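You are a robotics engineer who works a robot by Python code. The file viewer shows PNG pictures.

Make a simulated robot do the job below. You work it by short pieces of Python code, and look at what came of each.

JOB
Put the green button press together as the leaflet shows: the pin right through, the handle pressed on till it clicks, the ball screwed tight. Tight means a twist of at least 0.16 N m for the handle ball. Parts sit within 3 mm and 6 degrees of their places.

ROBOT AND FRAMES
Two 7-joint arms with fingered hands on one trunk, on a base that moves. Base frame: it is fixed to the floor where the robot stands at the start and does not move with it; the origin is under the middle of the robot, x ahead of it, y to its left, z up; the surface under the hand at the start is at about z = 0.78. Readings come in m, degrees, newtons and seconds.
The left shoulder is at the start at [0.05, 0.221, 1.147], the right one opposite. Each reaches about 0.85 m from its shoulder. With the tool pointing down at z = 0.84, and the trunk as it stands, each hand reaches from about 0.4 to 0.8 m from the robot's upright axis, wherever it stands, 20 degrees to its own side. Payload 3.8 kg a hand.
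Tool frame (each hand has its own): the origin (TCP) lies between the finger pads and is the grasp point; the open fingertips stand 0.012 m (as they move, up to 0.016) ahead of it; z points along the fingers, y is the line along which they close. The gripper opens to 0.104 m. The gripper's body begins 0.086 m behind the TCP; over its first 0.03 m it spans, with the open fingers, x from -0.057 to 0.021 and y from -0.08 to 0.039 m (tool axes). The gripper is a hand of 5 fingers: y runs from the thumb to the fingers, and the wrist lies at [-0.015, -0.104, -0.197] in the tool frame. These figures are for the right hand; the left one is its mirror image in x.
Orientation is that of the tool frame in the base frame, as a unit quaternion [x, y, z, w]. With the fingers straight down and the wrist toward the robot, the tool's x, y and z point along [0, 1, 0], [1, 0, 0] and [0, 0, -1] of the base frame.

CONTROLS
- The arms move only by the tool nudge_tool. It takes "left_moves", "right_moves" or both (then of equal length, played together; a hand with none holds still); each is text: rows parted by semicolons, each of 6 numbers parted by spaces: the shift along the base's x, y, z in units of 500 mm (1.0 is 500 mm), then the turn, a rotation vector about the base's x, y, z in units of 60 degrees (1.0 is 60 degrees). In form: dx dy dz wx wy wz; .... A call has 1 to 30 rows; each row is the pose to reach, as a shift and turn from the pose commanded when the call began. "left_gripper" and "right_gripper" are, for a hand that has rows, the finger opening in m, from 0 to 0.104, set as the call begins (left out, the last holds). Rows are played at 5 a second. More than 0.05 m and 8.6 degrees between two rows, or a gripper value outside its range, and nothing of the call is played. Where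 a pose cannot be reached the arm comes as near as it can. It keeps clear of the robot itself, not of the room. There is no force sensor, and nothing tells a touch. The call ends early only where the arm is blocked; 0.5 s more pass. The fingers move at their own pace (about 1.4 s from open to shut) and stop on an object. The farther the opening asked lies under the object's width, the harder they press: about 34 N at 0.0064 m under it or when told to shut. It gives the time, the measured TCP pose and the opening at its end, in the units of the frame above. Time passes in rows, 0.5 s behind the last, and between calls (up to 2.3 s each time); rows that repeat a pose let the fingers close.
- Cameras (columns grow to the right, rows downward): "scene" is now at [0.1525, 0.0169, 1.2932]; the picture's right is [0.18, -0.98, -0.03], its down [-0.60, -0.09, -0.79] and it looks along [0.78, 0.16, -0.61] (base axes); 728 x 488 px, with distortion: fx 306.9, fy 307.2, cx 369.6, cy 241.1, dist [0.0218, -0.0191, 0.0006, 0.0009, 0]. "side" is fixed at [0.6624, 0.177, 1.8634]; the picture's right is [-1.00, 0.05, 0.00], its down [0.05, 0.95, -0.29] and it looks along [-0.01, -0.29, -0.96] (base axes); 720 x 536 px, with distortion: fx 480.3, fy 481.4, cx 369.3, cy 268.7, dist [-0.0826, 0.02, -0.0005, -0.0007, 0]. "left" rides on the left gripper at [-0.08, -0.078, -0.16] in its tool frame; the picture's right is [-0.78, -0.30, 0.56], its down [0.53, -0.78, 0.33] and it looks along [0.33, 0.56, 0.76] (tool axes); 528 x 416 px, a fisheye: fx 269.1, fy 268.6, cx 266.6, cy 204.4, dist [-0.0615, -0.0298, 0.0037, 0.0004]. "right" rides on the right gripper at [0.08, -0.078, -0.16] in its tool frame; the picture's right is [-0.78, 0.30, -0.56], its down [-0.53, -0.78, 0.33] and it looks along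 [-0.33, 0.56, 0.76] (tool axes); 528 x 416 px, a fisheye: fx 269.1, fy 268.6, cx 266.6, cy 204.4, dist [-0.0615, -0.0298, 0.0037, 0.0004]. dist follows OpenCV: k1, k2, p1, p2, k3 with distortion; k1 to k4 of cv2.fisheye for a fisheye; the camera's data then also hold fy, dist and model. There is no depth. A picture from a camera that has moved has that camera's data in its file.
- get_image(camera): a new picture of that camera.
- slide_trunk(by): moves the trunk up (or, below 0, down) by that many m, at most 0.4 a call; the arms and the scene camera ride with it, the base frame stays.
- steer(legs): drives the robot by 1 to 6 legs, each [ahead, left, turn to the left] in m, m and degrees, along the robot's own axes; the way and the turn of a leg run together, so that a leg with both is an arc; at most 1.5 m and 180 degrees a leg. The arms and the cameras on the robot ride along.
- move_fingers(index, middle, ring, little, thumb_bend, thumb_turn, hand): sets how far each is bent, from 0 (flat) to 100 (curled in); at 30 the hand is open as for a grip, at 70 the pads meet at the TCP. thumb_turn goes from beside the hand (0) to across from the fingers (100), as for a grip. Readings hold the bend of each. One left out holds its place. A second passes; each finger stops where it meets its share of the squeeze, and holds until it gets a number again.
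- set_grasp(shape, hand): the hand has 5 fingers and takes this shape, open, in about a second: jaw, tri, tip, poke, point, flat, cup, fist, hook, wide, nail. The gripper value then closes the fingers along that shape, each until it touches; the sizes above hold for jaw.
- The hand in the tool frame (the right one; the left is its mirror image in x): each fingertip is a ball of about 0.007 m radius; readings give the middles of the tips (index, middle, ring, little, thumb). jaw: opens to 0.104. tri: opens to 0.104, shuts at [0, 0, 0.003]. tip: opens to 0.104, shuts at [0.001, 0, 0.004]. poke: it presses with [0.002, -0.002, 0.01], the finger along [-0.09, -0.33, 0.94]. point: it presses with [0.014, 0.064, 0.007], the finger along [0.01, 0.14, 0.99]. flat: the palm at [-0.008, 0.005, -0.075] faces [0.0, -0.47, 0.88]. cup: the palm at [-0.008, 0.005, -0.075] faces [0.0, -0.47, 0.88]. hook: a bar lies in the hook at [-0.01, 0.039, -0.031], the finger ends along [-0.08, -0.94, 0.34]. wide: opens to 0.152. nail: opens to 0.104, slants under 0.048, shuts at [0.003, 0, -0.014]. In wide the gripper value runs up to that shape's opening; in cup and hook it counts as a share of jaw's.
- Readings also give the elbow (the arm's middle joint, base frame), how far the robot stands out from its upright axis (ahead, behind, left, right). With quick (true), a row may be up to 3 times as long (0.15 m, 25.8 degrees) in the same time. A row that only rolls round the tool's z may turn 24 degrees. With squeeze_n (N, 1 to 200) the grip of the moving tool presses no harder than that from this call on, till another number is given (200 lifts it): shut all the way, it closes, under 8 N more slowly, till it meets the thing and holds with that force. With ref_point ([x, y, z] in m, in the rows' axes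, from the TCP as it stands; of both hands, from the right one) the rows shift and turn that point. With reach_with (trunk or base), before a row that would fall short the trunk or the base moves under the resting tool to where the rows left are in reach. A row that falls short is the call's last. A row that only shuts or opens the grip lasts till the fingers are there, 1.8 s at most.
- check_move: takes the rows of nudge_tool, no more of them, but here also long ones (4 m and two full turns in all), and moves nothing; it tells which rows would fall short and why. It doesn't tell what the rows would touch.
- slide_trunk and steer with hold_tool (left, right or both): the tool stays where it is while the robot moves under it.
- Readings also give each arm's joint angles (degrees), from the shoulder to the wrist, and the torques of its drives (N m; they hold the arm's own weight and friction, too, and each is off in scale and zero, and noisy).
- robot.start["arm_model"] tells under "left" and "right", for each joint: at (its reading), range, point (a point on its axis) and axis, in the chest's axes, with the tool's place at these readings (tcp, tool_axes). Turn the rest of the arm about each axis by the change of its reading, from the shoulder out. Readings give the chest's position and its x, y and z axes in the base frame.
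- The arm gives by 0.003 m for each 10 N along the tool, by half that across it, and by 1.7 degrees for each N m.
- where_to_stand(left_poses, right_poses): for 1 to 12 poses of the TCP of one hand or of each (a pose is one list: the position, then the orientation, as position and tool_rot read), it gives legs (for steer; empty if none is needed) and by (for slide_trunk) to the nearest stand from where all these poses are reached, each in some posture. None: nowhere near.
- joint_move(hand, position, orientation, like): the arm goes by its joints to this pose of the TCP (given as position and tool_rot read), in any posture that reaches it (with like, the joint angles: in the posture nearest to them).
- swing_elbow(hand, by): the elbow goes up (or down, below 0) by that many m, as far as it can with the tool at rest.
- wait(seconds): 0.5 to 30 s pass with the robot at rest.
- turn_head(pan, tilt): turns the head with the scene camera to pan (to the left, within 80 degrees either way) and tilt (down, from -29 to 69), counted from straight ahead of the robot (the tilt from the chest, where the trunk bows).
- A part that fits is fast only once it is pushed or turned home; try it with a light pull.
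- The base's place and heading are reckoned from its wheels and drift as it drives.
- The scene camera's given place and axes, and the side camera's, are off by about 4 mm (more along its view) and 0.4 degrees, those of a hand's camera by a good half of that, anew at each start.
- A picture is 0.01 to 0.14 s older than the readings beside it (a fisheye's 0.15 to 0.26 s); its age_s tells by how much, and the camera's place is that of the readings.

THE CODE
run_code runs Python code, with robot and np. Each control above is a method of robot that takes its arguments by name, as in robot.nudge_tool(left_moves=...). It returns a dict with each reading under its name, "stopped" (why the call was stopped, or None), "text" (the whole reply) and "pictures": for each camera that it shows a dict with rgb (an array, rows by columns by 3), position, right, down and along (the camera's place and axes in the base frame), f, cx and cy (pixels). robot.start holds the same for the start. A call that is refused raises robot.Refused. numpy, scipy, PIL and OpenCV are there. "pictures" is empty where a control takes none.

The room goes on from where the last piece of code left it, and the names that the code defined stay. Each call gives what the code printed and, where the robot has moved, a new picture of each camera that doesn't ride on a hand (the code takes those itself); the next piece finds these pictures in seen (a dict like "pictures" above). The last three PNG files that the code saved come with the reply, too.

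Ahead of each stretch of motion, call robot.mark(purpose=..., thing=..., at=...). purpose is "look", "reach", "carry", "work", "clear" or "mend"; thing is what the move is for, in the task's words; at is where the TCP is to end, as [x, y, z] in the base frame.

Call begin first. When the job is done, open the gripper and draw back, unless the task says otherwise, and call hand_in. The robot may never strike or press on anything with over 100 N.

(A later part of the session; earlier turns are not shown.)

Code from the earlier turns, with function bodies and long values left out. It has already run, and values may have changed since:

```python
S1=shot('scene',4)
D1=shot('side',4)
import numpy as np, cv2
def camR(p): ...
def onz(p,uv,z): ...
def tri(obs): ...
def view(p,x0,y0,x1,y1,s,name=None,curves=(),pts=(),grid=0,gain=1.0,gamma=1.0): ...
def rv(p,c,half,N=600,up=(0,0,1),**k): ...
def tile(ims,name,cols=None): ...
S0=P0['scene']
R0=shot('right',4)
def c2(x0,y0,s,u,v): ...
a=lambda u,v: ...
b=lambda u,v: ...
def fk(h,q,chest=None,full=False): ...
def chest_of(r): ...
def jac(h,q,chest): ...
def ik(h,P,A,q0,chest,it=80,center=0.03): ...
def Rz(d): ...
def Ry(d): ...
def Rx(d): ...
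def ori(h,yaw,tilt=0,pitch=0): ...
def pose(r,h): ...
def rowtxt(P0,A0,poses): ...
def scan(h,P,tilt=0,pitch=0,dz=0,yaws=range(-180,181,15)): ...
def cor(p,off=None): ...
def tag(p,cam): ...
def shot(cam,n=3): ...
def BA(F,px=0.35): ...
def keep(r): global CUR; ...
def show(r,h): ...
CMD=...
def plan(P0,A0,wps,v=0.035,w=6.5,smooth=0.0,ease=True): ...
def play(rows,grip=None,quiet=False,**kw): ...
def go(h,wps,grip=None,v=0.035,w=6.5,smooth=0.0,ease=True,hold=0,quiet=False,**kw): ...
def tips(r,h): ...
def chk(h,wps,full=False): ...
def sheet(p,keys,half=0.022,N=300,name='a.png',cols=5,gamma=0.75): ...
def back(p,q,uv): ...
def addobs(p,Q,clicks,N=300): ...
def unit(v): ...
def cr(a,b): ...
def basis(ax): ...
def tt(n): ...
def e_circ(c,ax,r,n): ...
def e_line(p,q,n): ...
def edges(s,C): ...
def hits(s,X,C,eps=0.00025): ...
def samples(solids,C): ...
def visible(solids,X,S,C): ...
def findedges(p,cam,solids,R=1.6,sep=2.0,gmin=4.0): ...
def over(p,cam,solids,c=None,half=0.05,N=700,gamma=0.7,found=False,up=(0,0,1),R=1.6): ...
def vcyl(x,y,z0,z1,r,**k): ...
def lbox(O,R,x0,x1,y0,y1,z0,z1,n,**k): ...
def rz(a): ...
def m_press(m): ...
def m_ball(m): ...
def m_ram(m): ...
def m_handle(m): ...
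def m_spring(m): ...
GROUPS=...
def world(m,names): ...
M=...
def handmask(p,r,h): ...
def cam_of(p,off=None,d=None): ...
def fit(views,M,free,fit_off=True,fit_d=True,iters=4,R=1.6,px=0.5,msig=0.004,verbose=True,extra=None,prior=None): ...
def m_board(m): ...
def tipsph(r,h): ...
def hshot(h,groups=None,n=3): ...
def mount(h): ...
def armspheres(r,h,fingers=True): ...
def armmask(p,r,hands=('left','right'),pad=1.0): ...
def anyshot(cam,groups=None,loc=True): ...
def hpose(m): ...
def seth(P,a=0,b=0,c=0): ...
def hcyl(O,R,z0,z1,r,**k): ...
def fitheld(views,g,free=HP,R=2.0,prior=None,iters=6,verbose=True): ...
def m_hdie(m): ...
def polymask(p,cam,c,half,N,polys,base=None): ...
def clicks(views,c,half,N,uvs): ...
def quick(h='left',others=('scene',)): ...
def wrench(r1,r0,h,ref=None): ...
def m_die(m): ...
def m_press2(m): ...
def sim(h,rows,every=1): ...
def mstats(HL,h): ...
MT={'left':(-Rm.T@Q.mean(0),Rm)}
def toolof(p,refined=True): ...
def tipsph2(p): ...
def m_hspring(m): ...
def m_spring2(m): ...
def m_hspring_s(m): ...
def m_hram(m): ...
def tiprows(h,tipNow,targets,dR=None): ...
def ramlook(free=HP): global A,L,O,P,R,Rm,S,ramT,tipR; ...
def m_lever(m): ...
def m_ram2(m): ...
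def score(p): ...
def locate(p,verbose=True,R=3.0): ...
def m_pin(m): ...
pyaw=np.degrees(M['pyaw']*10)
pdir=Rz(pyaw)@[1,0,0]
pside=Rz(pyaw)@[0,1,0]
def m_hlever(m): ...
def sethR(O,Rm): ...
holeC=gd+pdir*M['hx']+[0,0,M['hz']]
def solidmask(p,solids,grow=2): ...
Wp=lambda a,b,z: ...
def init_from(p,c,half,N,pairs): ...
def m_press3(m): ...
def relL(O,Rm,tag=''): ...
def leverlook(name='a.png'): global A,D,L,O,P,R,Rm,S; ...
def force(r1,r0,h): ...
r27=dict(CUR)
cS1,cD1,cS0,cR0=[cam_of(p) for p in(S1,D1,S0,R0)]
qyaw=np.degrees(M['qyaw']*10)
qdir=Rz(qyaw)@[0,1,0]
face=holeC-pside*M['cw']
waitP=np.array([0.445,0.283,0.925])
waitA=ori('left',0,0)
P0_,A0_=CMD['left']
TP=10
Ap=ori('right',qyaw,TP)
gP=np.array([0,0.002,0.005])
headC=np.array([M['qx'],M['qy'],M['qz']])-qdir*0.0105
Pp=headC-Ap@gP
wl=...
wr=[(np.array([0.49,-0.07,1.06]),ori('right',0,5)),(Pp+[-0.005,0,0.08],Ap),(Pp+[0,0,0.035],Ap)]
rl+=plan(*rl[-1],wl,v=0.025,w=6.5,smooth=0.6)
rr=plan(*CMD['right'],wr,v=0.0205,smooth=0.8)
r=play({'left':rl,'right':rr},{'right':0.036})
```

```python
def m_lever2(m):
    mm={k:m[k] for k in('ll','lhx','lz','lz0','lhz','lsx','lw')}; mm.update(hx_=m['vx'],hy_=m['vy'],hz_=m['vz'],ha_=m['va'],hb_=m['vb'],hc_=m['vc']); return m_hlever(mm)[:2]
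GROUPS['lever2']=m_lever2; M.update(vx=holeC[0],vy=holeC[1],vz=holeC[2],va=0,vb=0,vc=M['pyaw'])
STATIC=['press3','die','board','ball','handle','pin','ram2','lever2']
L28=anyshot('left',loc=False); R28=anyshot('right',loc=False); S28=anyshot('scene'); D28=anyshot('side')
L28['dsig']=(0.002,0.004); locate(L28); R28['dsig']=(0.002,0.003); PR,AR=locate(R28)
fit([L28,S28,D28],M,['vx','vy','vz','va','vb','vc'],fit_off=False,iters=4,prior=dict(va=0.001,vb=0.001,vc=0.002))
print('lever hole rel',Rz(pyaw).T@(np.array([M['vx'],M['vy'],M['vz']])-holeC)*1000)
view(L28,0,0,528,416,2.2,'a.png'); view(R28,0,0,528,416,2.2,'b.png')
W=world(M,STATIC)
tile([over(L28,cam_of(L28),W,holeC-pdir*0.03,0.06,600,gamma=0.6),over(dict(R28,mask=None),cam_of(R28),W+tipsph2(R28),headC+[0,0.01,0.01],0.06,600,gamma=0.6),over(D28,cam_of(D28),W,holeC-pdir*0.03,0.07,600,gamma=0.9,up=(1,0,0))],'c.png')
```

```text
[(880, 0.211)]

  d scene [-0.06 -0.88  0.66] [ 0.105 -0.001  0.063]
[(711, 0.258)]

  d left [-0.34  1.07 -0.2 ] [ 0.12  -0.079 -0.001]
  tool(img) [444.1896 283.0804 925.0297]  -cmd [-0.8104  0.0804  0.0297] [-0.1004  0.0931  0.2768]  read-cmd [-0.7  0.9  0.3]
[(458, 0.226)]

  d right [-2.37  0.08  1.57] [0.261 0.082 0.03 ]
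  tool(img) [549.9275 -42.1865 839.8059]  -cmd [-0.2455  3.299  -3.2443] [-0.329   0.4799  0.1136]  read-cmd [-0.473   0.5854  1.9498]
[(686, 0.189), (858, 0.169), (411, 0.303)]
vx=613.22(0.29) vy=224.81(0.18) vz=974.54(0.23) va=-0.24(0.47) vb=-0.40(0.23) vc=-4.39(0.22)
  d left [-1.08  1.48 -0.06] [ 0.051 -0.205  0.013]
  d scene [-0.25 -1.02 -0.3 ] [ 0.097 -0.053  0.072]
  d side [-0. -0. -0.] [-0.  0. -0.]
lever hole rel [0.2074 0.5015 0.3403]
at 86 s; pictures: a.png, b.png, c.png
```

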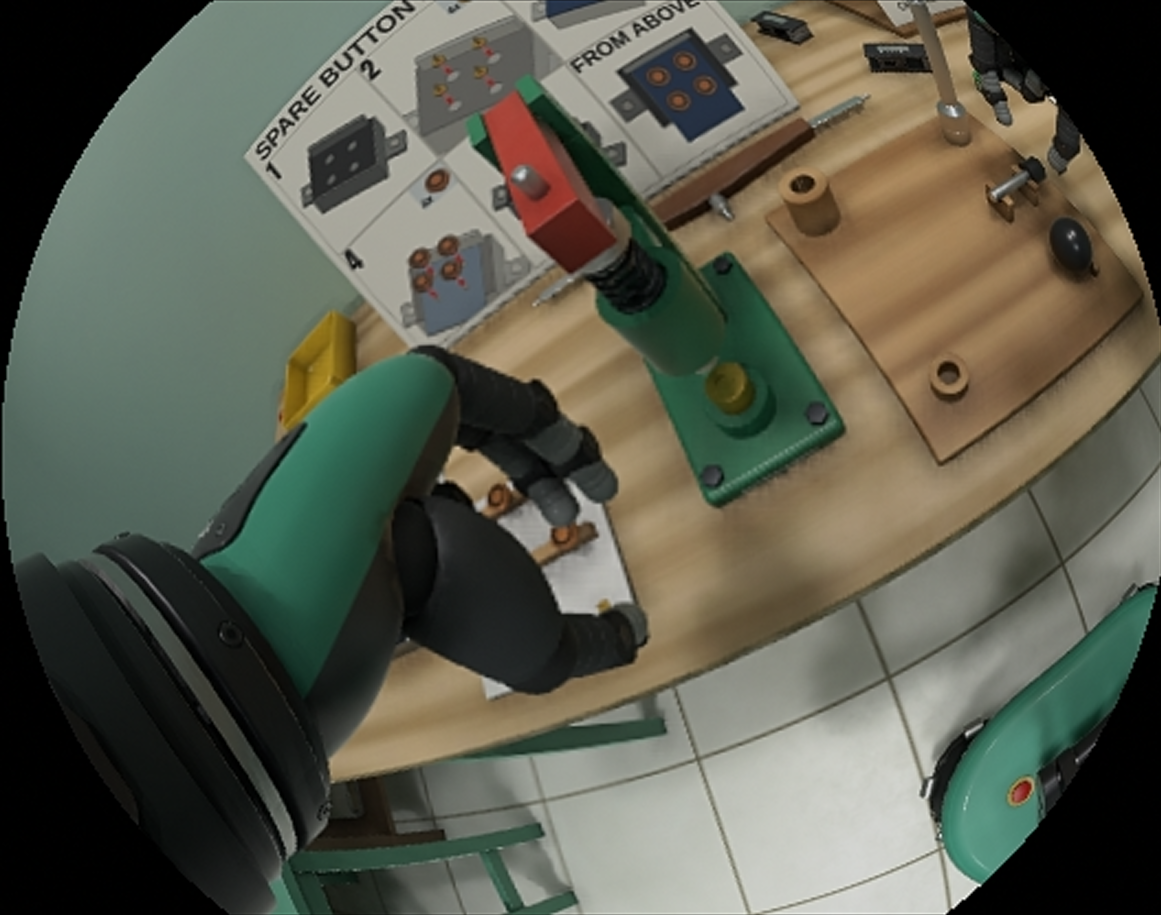

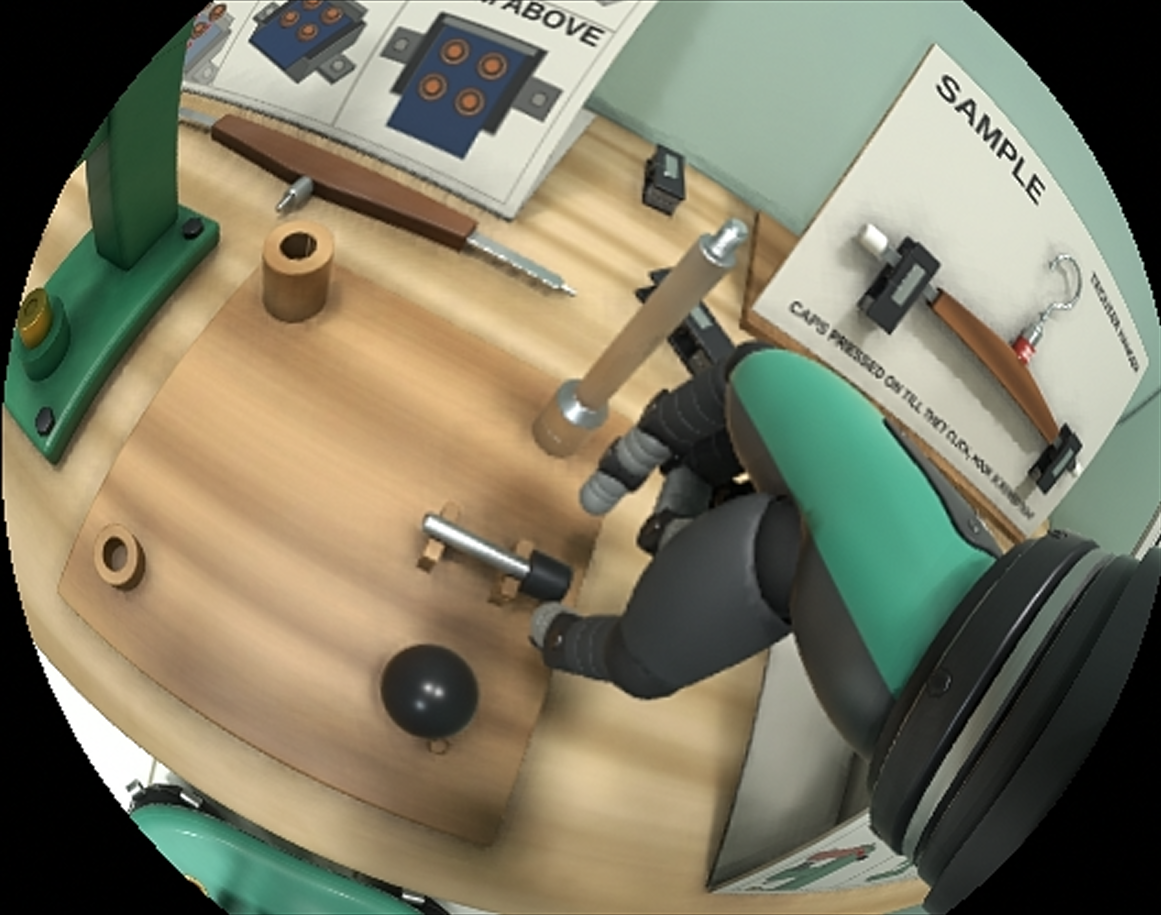

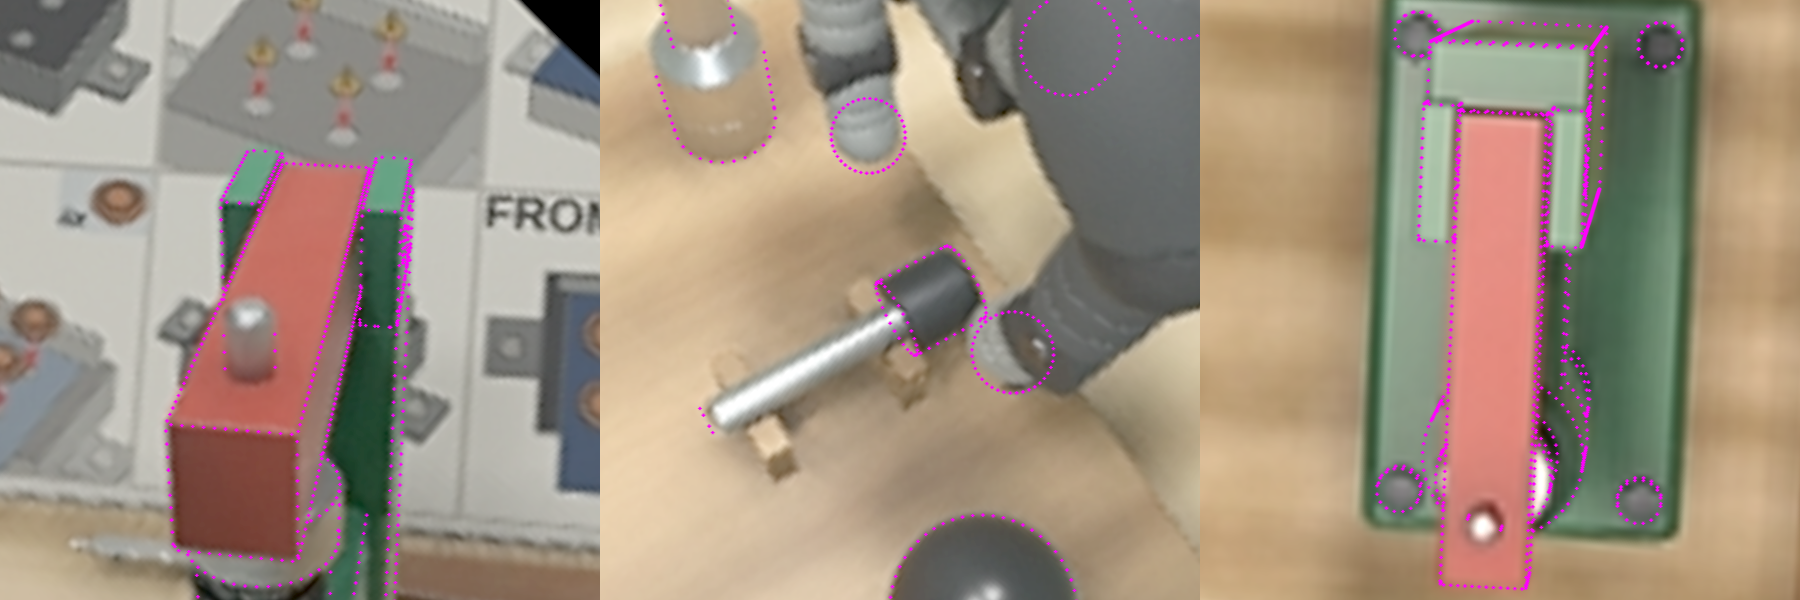

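```python
T,Rm_,Q=mstats([R0,R28],'right'); print(T*1000,Q*1000, MT['right'][0]*1000)
Pr_,Ar_=pose(CUR,'right'); print('given cam in tool',Ar_.T@(R28['raw']['position']-Pr_)*1000)
ts=tipsph(CUR,'right'); ts=[ts[0],ts[4]]
tile([over(dict(p,mask=None),cam_of(p),ts+m_pin(M),Pr_-[0,0,.012],0.05,650,gamma=0.6,up=(0,0,1) if p['cam']!='side' else (1,0,0)) for p in(L28,S28,D28,R28)],'a.png',2)
```

```text
[[  81.4814  -78.4433 -158.7453]
 [  83.4536  -76.8935 -154.6046]] [[ -1.3552  35.4491 191.6616]
 [  1.8996  35.3774 188.4795]] [  81.1417  -77.74   -160.0837]
given cam in tool [  82.3284  -76.4981 -158.0061]
at 86 s; pictures: a.png
```

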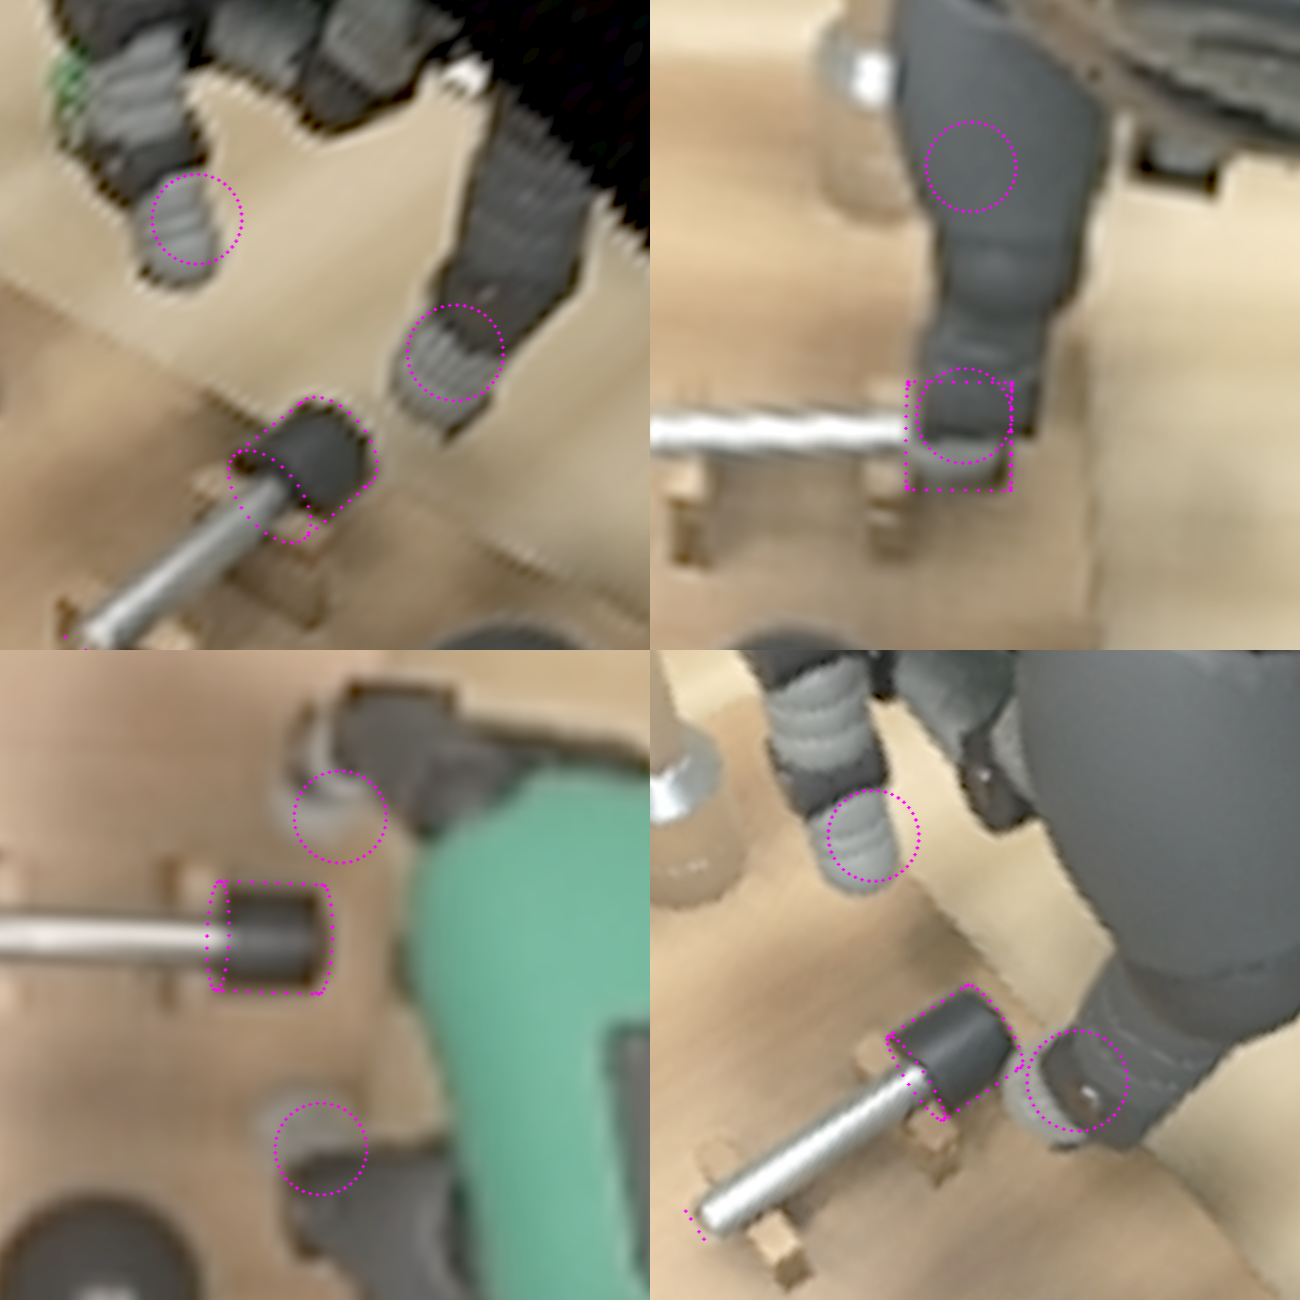

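```python
obs=clicks([L28,R28,D28],Pr_-[0,0,.012],0.05,650,[(177,247),(859,853),(0,0)])[:2]
Xi,e=tri(obs); print(Xi,e,(Xi-tips(CUR,'right')[0])*1000)
cR=cam_of(R28); A_=camR(cR).T@Rm_; Ptrue=Xi-A_@np.array(CUR['right_fingertips'][0]); MT['right']=(A_.T@(cR['position']-Ptrue),Rm_); print(Ptrue,MT['right'][0]*1000)
PR,AR=toolof(R28)
d=headC-(PR+AR@np.array([0.0003,0.002,0.005])); print(d)
P0_=CMD['right'][0]
r=go('right',[(P0_+d*[1,1,0.35],Ap),(P0_+d,Ap)],v=0.012,quiet=True); rb=dict(CUR)
STATIC=['press3','die','board','ball','handle','ram2','lever2']
R29=anyshot('right',loc=False); R29['dsig']=(0.002,0.003); PR,AR=locate(R29); print('head in tool',AR.T@(headC-PR)*1000)
L29=anyshot('left',loc=False); L29['d']=L28['d'].copy(); L29['dsig']=(0.002,0.004); fit([L29],M,[],fit_off=False,iters=6,R=2.5); D29=anyshot('side')
tile([over(dict(p,mask=None),cam_of(p),m_pin(M),headC,0.035,600,gamma=0.6,up=(0,0,1) if p['cam']!='side' else (1,0,0)) for p in(R29,L29,D29)],'a.png',3)
```

```text
[ 0.5769 -0.0434  0.8364] [[ 0.2869  0.1031]
 [ 0.0076 -0.1562]] [ 2.0056  1.8899 -5.3592]
[ 0.5517 -0.043   0.8397] [  82.0664  -79.2312 -160.116 ]
[-0.0015 -0.0028 -0.0317]
[(350, 0.239)]

  d right [-2.33 -2.3   0.39] [ 0.074 -0.059  0.017]
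  tool(img) [549.6137 -45.6686 809.6902]  -cmd [ 0.9614  2.6126 -1.6889] [-0.25    0.2528  0.1999]  read-cmd [-1.2522  1.0813  1.1209]
head in tool [-0.0489  2.5787  6.6408]
[(652, 0.178)]

  d left [-0.94  1.38 -0.02] [ 0.067 -0.205 -0.017]
at 88 s; pictures: scene, side, a.png
```

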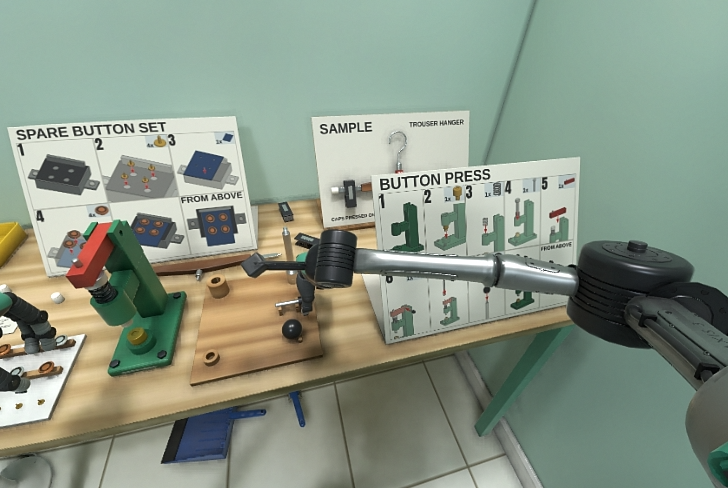

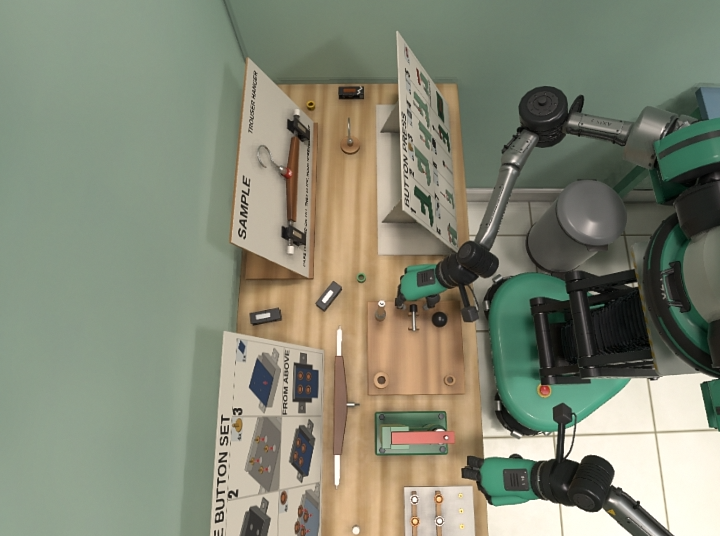

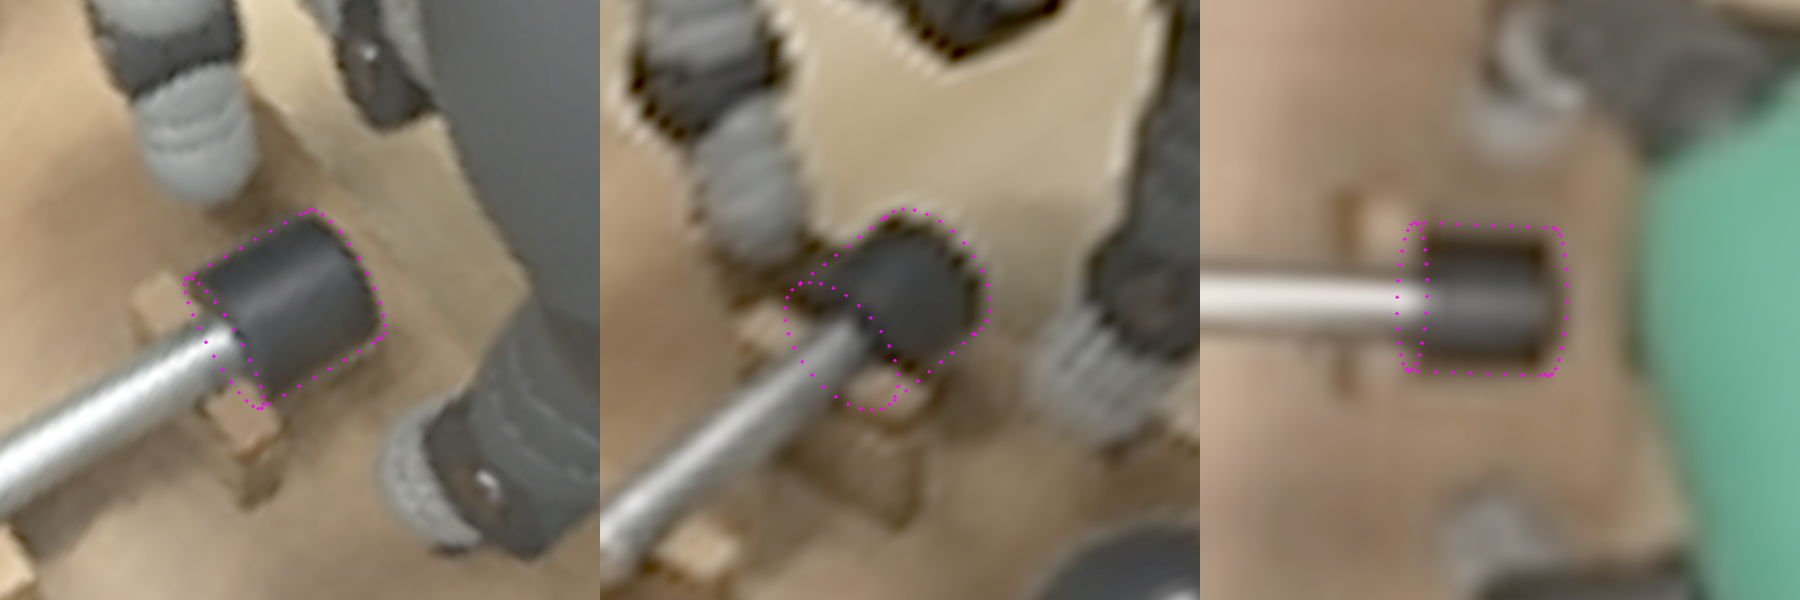

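```python
import inspect
print(rb.keys()); print(rb)
print(CUR.keys() if isinstance(CUR,dict) else type(CUR))
pr=shot('right'); pl=shot('left'); ps=shot('scene'); pd=shot('side')
print(pr.keys())
from PIL import Image
def up(im,s): return np.array(Image.fromarray(np.clip(im,0,255).astype(np.uint8)).resize((int(im.shape[1]*s),int(im.shape[0]*s)),Image.LANCZOS))
Image.fromarray(np.hstack([up(pr['rgb'],1.8),up(pl['rgb'],1.8)])).save('hands.png')
Image.fromarray(up(ps['rgb'],2)).save('scene.png')
Image.fromarray(up(pd['rgb'],2)).save('side.png')
print(pdir,pside,holeC,face,headC)
```

```text
dict_keys(['stopped', 'time_s', 'left_position', 'left_tool_rot', 'left_gripper_width', 'left_shape', 'left_bend', 'left_fingertips', 'left_joint angles', 'left_joint torques', 'left_elbow', 'right_position', 'right_tool_rot', 'right_gripper_width', 'right_shape', 'right_bend', 'right_fingertips', 'right_joint angles', 'right_joint torques', 'right_elbow', "right joints allow a turn about the tool's z of", 'trunk travel left (down, up)', 'robot x, y, heading', 'stands out', 'chest position', 'chest axes', 'head pan, tilt'])
{'stopped': None, 'time_s': 87.6, 'left_position': [0.4444, 0.2839, 0.9255], 'left_tool_rot': [0.706, 0.708, -0.001, 0.001], 'left_gripper_width': 0.0339, 'left_shape': 'tri', 'left_bend': [56.0, 56.0, 95.0, 96.0, 56.0, 100.0], 'left_fingertips': [[-0.0087, 0.0252, 0.0053], [0.0088, 0.025, 0.0048], [0.0244, -0.0066, -0.0552], [0.036, -0.0096, -0.0622], [0.0005, -0.0263, 0.003]], 'left_joint angles': [69.2, 88.0, -65.1, 133.9, 57.5, -63.1, 53.6], 'left_joint torques': [8.58, 4.09, 6.85, 0.45, -0.48, 0.59, 0.1], 'left_elbow': [0.0876, 0.5123, 1.1356], 'right_position': [0.5474, -0.0472, 0.8125], 'right_tool_rot': [0.724, 0.685, 0.061, -0.06], 'right_gripper_width': 0.036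, 'right_shape': 'tip', 'right_bend': [56.0, 93.0, 95.0, 96.0, 56.0, 100.0], 'right_fingertips': [[0.0004, 0.0252, 0.0032], [-0.0097, -0.0041, -0.0467], [-0.024, -0.0072, -0.0553], [-0.0363, -0.0076, -0.0619], [0.0007, -0.0258, 0.0033]], 'right_joint angles': [72.7, 37.0, -83.1, 102.4, -145.1, 66.1, -100.2], 'right_joint torques': [9.56, 1.14, 10.88, 3.14, -0.55, -0.24, 0.04], 'right_elbow': [0.281, -0.3711, 1.0418], "right joints allow a turn about the tool's z of": [140.0, -50.0], 'trunk travel left (down, up)': [-0.225, 0.231], 'robot x, y, heading': [0.0023, 0.0005, -0.2], 'stands out': [0.598, 0.317, 0.58, 0.44], 'chest position': [0.0122, 0.001, 1.15], 'chest axes': [[0.9896, 0.0, -0.1437], [0.0, 1.0, 0.0], [0.1437, 0.0, 0.9896]], 'head pan, tilt': [-17.9, 32.0]}
dict_keys(['stopped', 'time_s', 'left_position', 'left_tool_rot', 'left_gripper_width', 'left_shape', 'left_bend', 'left_fingertips', 'left_joint angles', 'left_joint torques', 'left_elbow', 'right_position', 'right_tool_rot', 'right_gripper_width', 'right_shape', 'right_bend', 'right_fingertips', 'right_joint angles', 'right_joint torques', 'right_elbow', "right joints allow a turn about the tool's z of", 'trunk travel left (down, up)', 'robot x, y, heading', 'stands out', 'chest position', 'chest axes', 'head pan, tilt'])
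dict_keys(['position', 'right', 'down', 'along', 'f', 'cx', 'cy', 'fy', 'dist', 'model', 'age_s', 'rgb', 'state', 'cam', 'raw'])
[ 0.9991 -0.0425  0.    ] [0.0425 0.9991 0.    ] [0.613  0.2243 0.9742] [0.6122 0.2056 0.9742] [ 0.5522 -0.0447  0.8031]
at 88 s; pictures: hands.png, scene.png, side.png
```

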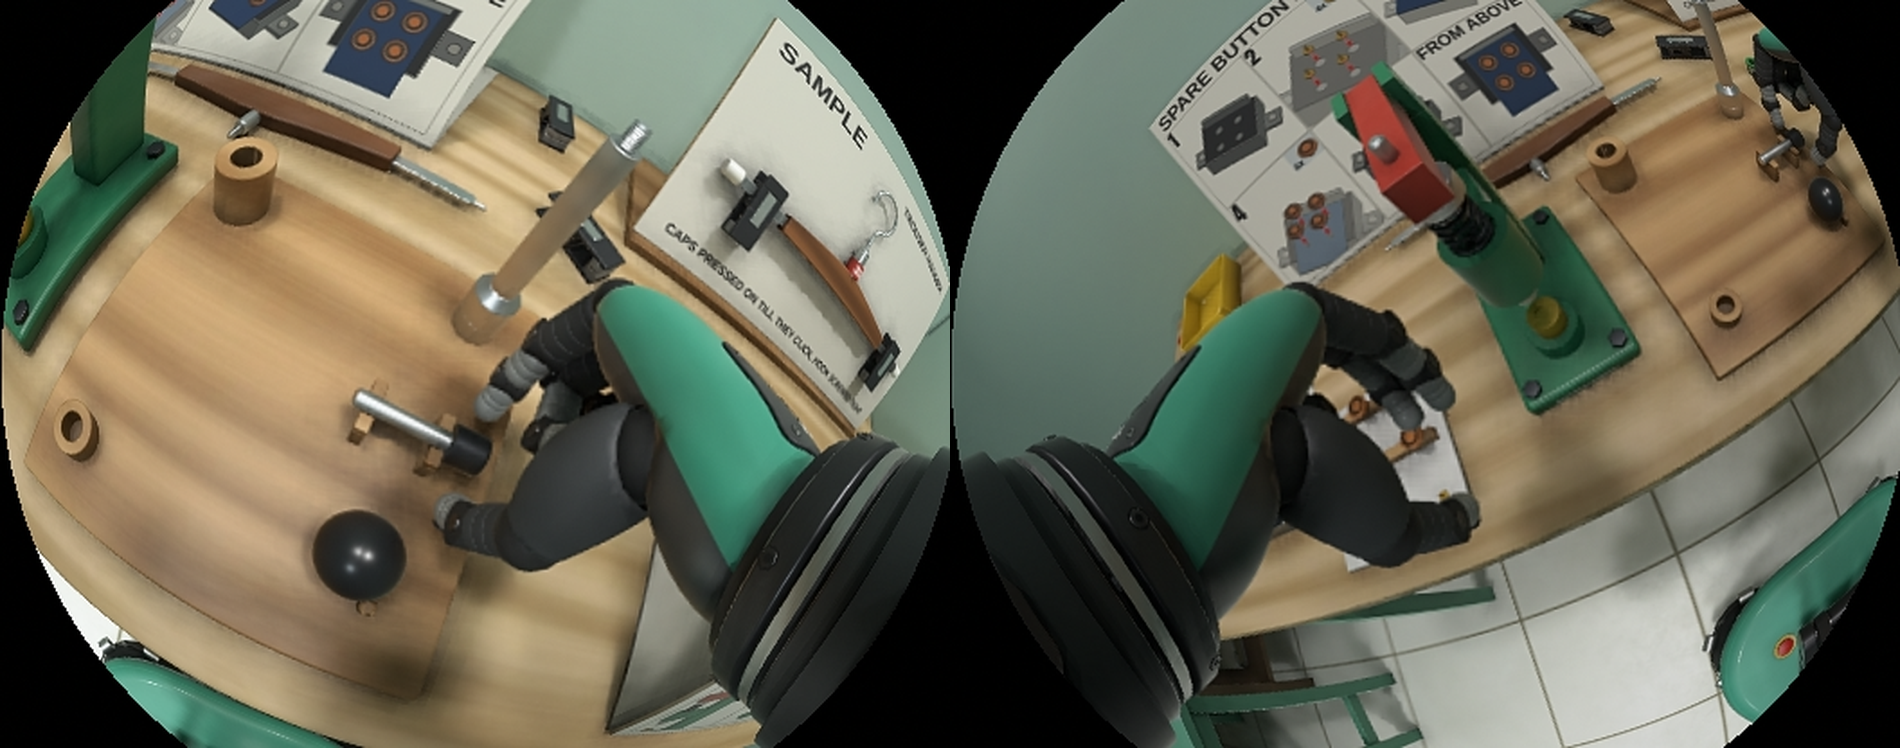

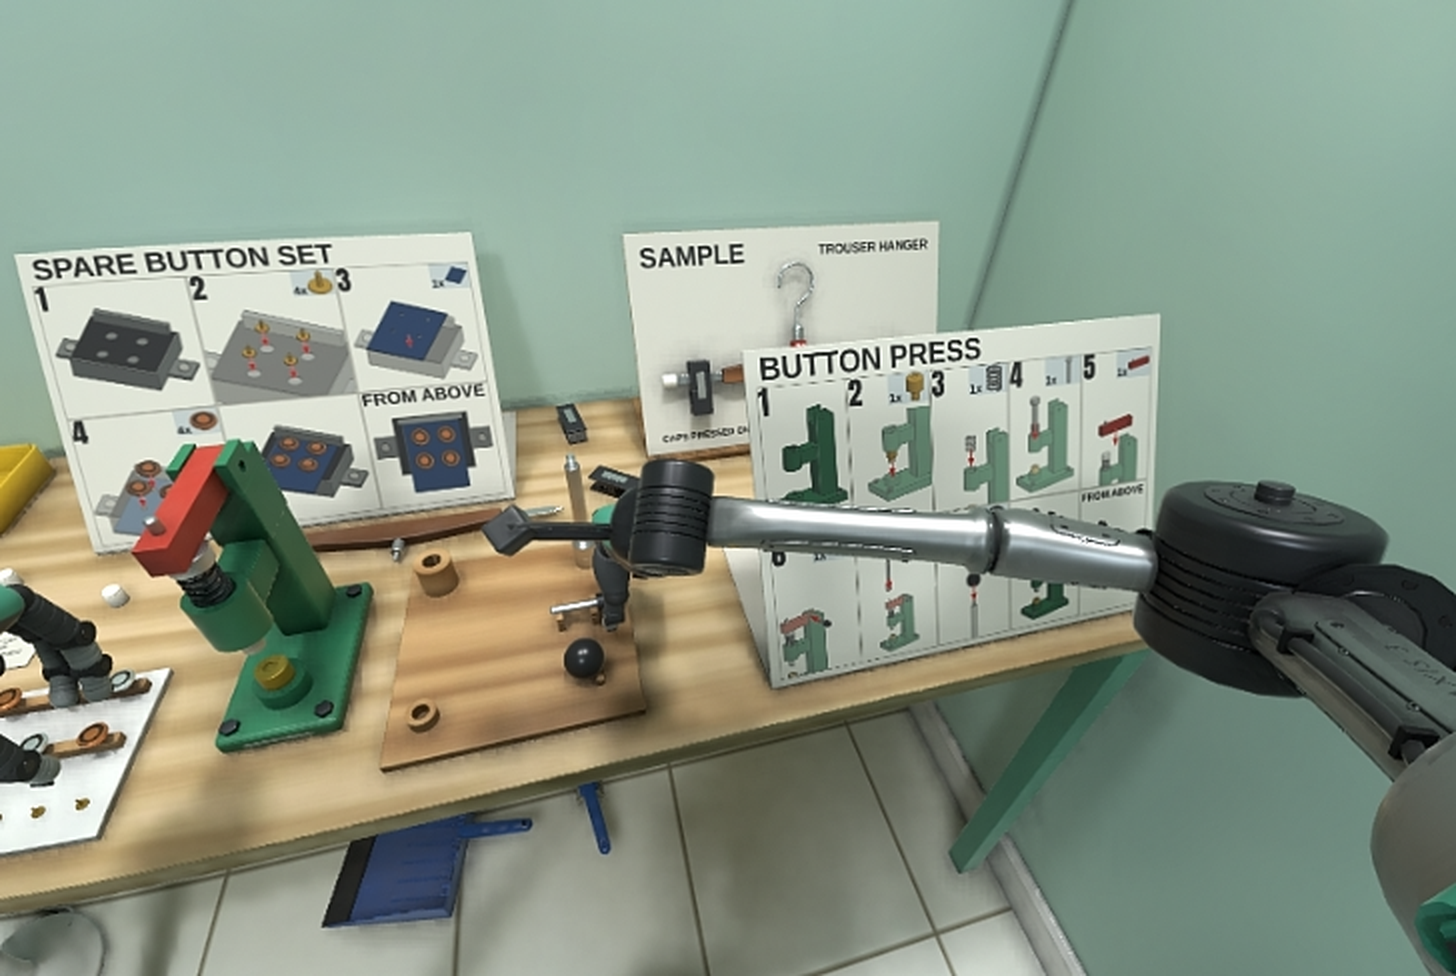

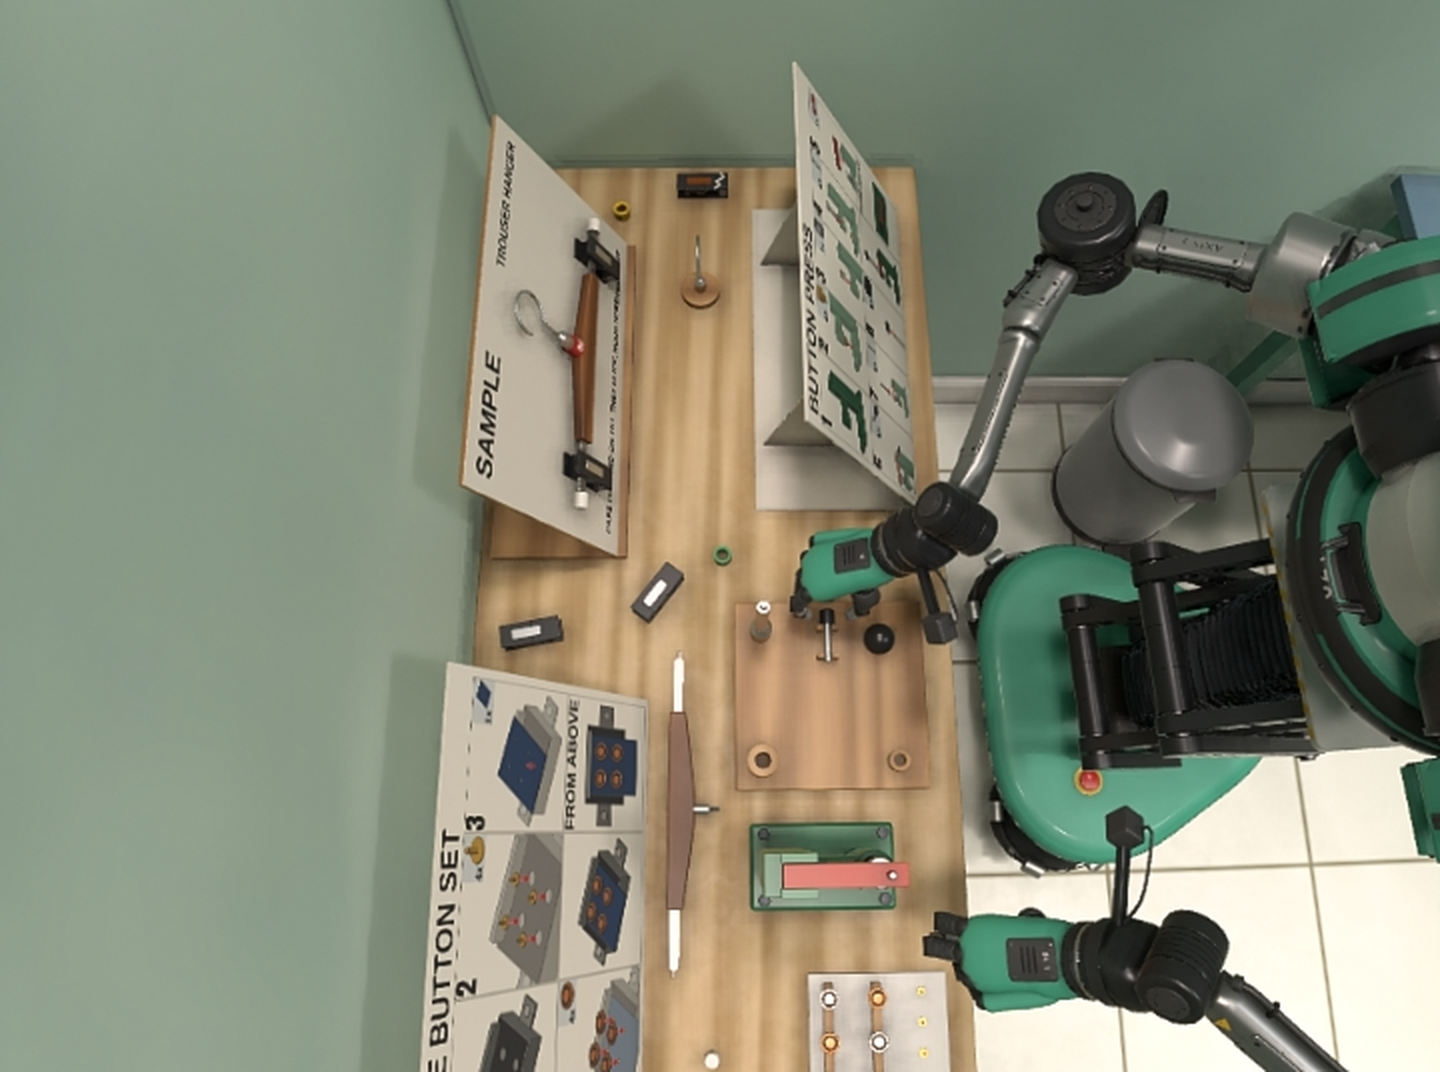

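```python
P0,A0=CMD['right']
Pg=P0+np.array([0,0,-0.0015])
robot.mark(purpose='reach',thing='pin',at=list(map(float,Pg)))
r=play({'right':[(Pg,A0)]*7},{'right':0.0},squeeze_n=14)
rg=r
print(r['right_gripper_width'],r['right_fingertips'],r['right_bend'])
print(force(r,rb,'right'))
pr=shot('right')
a=rv(pr,headC,0.04,N=700,gamma=0.7)
print(type(a))
```

```text
t 89.5 stopped None right P [ 0.5487 -0.0465  0.8115] w 0.0109 bend [65.0, 96.0, 98.0, 99.0, 66.0, 100.0]
  q [72.5, 37.2, -83.1, 102.4, -145.4, 65.7, -99.9] tau [9.63, 1.18, 11.31, 3.88, -0.51, -0.25, 0.01] chest [0.0123, 0.001, 1.15]
  dev mm [0.0478 1.7813 1.6209] deg [0.0741 0.2805 0.1089]
  tips [[0.0005, 0.0131, 0.0036], [-0.0089, -0.0032, -0.0521], [-0.0253, -0.0067, -0.059], [-0.0352, -0.0084, -0.0662], [0.0001, -0.0132, 0.0036]]
0.0109 [[0.0005, 0.0131, 0.0036], [-0.0089, -0.0032, -0.0521], [-0.0253, -0.0067, -0.059], [-0.0352, -0.0084, -0.0662], [0.0001, -0.0132, 0.0036]] [65.0, 96.0, 98.0, 99.0, 66.0, 100.0]
[ 1.4493  0.3967 -1.7652]
<class 'numpy.ndarray'>
at 89 s; pictures: scene, side
```

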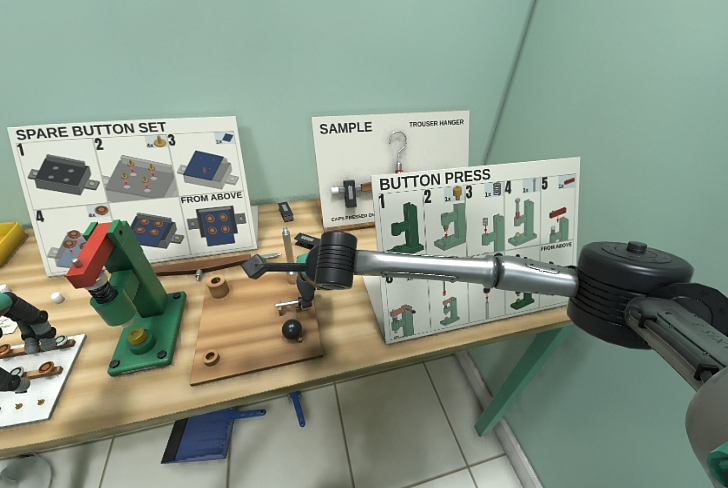

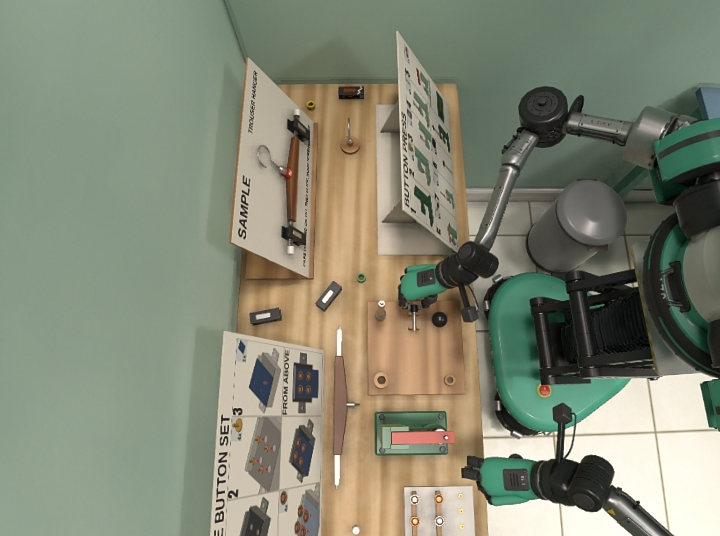

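```python
pr=anyshot('right',groups=['board','ball','handle','die','press3'])
print(pr.keys())
c=cam_of(pr)
print(type(c), c.keys() if isinstance(c,dict) else None)
Pt,At=toolof(pr); print('tool',Pt, 'head in tool',At.T@(headC-Pt)*1000)
im1=over(pr,c,world(M,['pin']),c=headC+np.array([0,0.01,0]),half=0.04,N=900,gamma=0.6)
im2=rv(c if 'rgb' in c else pr,headC+np.array([0,0.01,0]),0.04,N=900,gamma=0.5)
tile([im1,im2],'a.png')
```

```text
[(347, 0.23)]

  d right [-3.65 -0.41  3.23] [ 0.237 -0.201  0.217]
dict_keys(['position', 'right', 'down', 'along', 'f', 'cx', 'cy', 'fy', 'dist', 'model', 'age_s', 'rgb', 'state', 'cam', 'raw', 'cmd', 'mask', 'groups', 'd', 'f32'])
<class 'dict'> dict_keys(['position', 'right', 'down', 'along', 'f', 'cx', 'cy', 'fy', 'dist', 'model', 'age_s', 'rgb', 'state', 'cam', 'raw', 'cmd', 'groups', 'd'])
tool [ 0.5495 -0.0467  0.8059] head in tool [1.6439 2.6136 3.1072]
at 89 s; pictures: a.png
```

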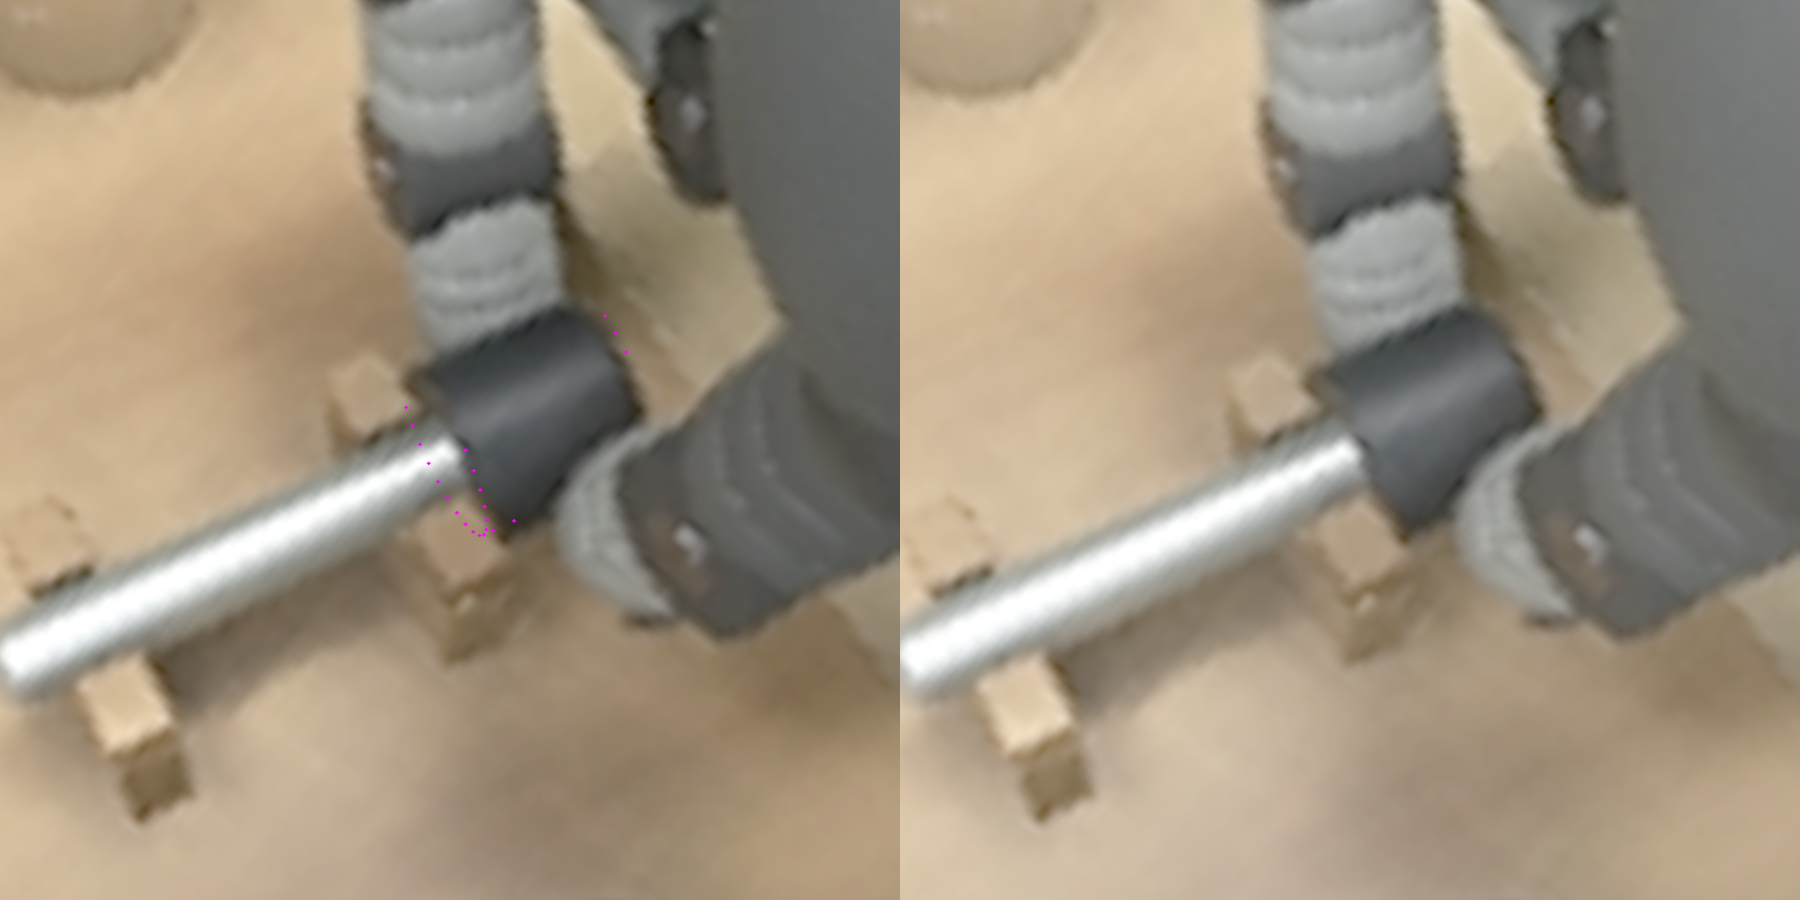

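```python
P0,A0=CMD['right']
P1=P0+np.array([0,0,0.04])
robot.mark(purpose='carry',thing='pin',at=list(map(float,P1)))
rows=[(P0+np.array([0,0,z]),A0) for z in (0.004,0.011,0.02,0.03,0.037,0.04)]
r=play({'right':rows})
pr2=anyshot('right',groups=['board','ball','handle','die','press3'])
c=cam_of(pr2); Pt2,At2=toolof(pr2); print('tool',Pt2)
hp=Pt2+At2@(At.T@(headC-Pt))
im2=rv(c,hp+np.array([0,0.015,0]),0.045,N=900,gamma=0.6)
im1=rv(cam_of(pr),headC+np.array([0,0.015,0]),0.045,N=900,gamma=0.6)
tile([im1,im2],'a.png')
```

```text
t 91.0 stopped None right P [ 0.5488 -0.0481  0.8504] w 0.0108 bend [64.0, 100.0, 100.0, 100.0, 66.0, 100.0]
  q [75.7, 38.2, -81.0, 105.3, -141.3, 69.4, -101.3] tau [10.36, 0.77, 11.33, 2.89, -0.44, -0.13, 0.01] chest [0.0123, 0.0009, 1.15]
  dev mm [0.1478 0.1813 0.5209] deg [0.2307 0.1144 0.0952]
  tips [[-0.0003, 0.0127, 0.0036], [-0.0085, -0.0022, -0.0585], [-0.0254, -0.0044, -0.0661], [-0.0371, -0.0047, -0.0714], [0.0, -0.0123, 0.0029]]
[(434, 0.211)]

  d right [-2.84  0.95  3.23] [0.172 0.009 0.017]
tool [ 0.55   -0.047   0.8448]
at 91 s; pictures: scene, side, a.png
```

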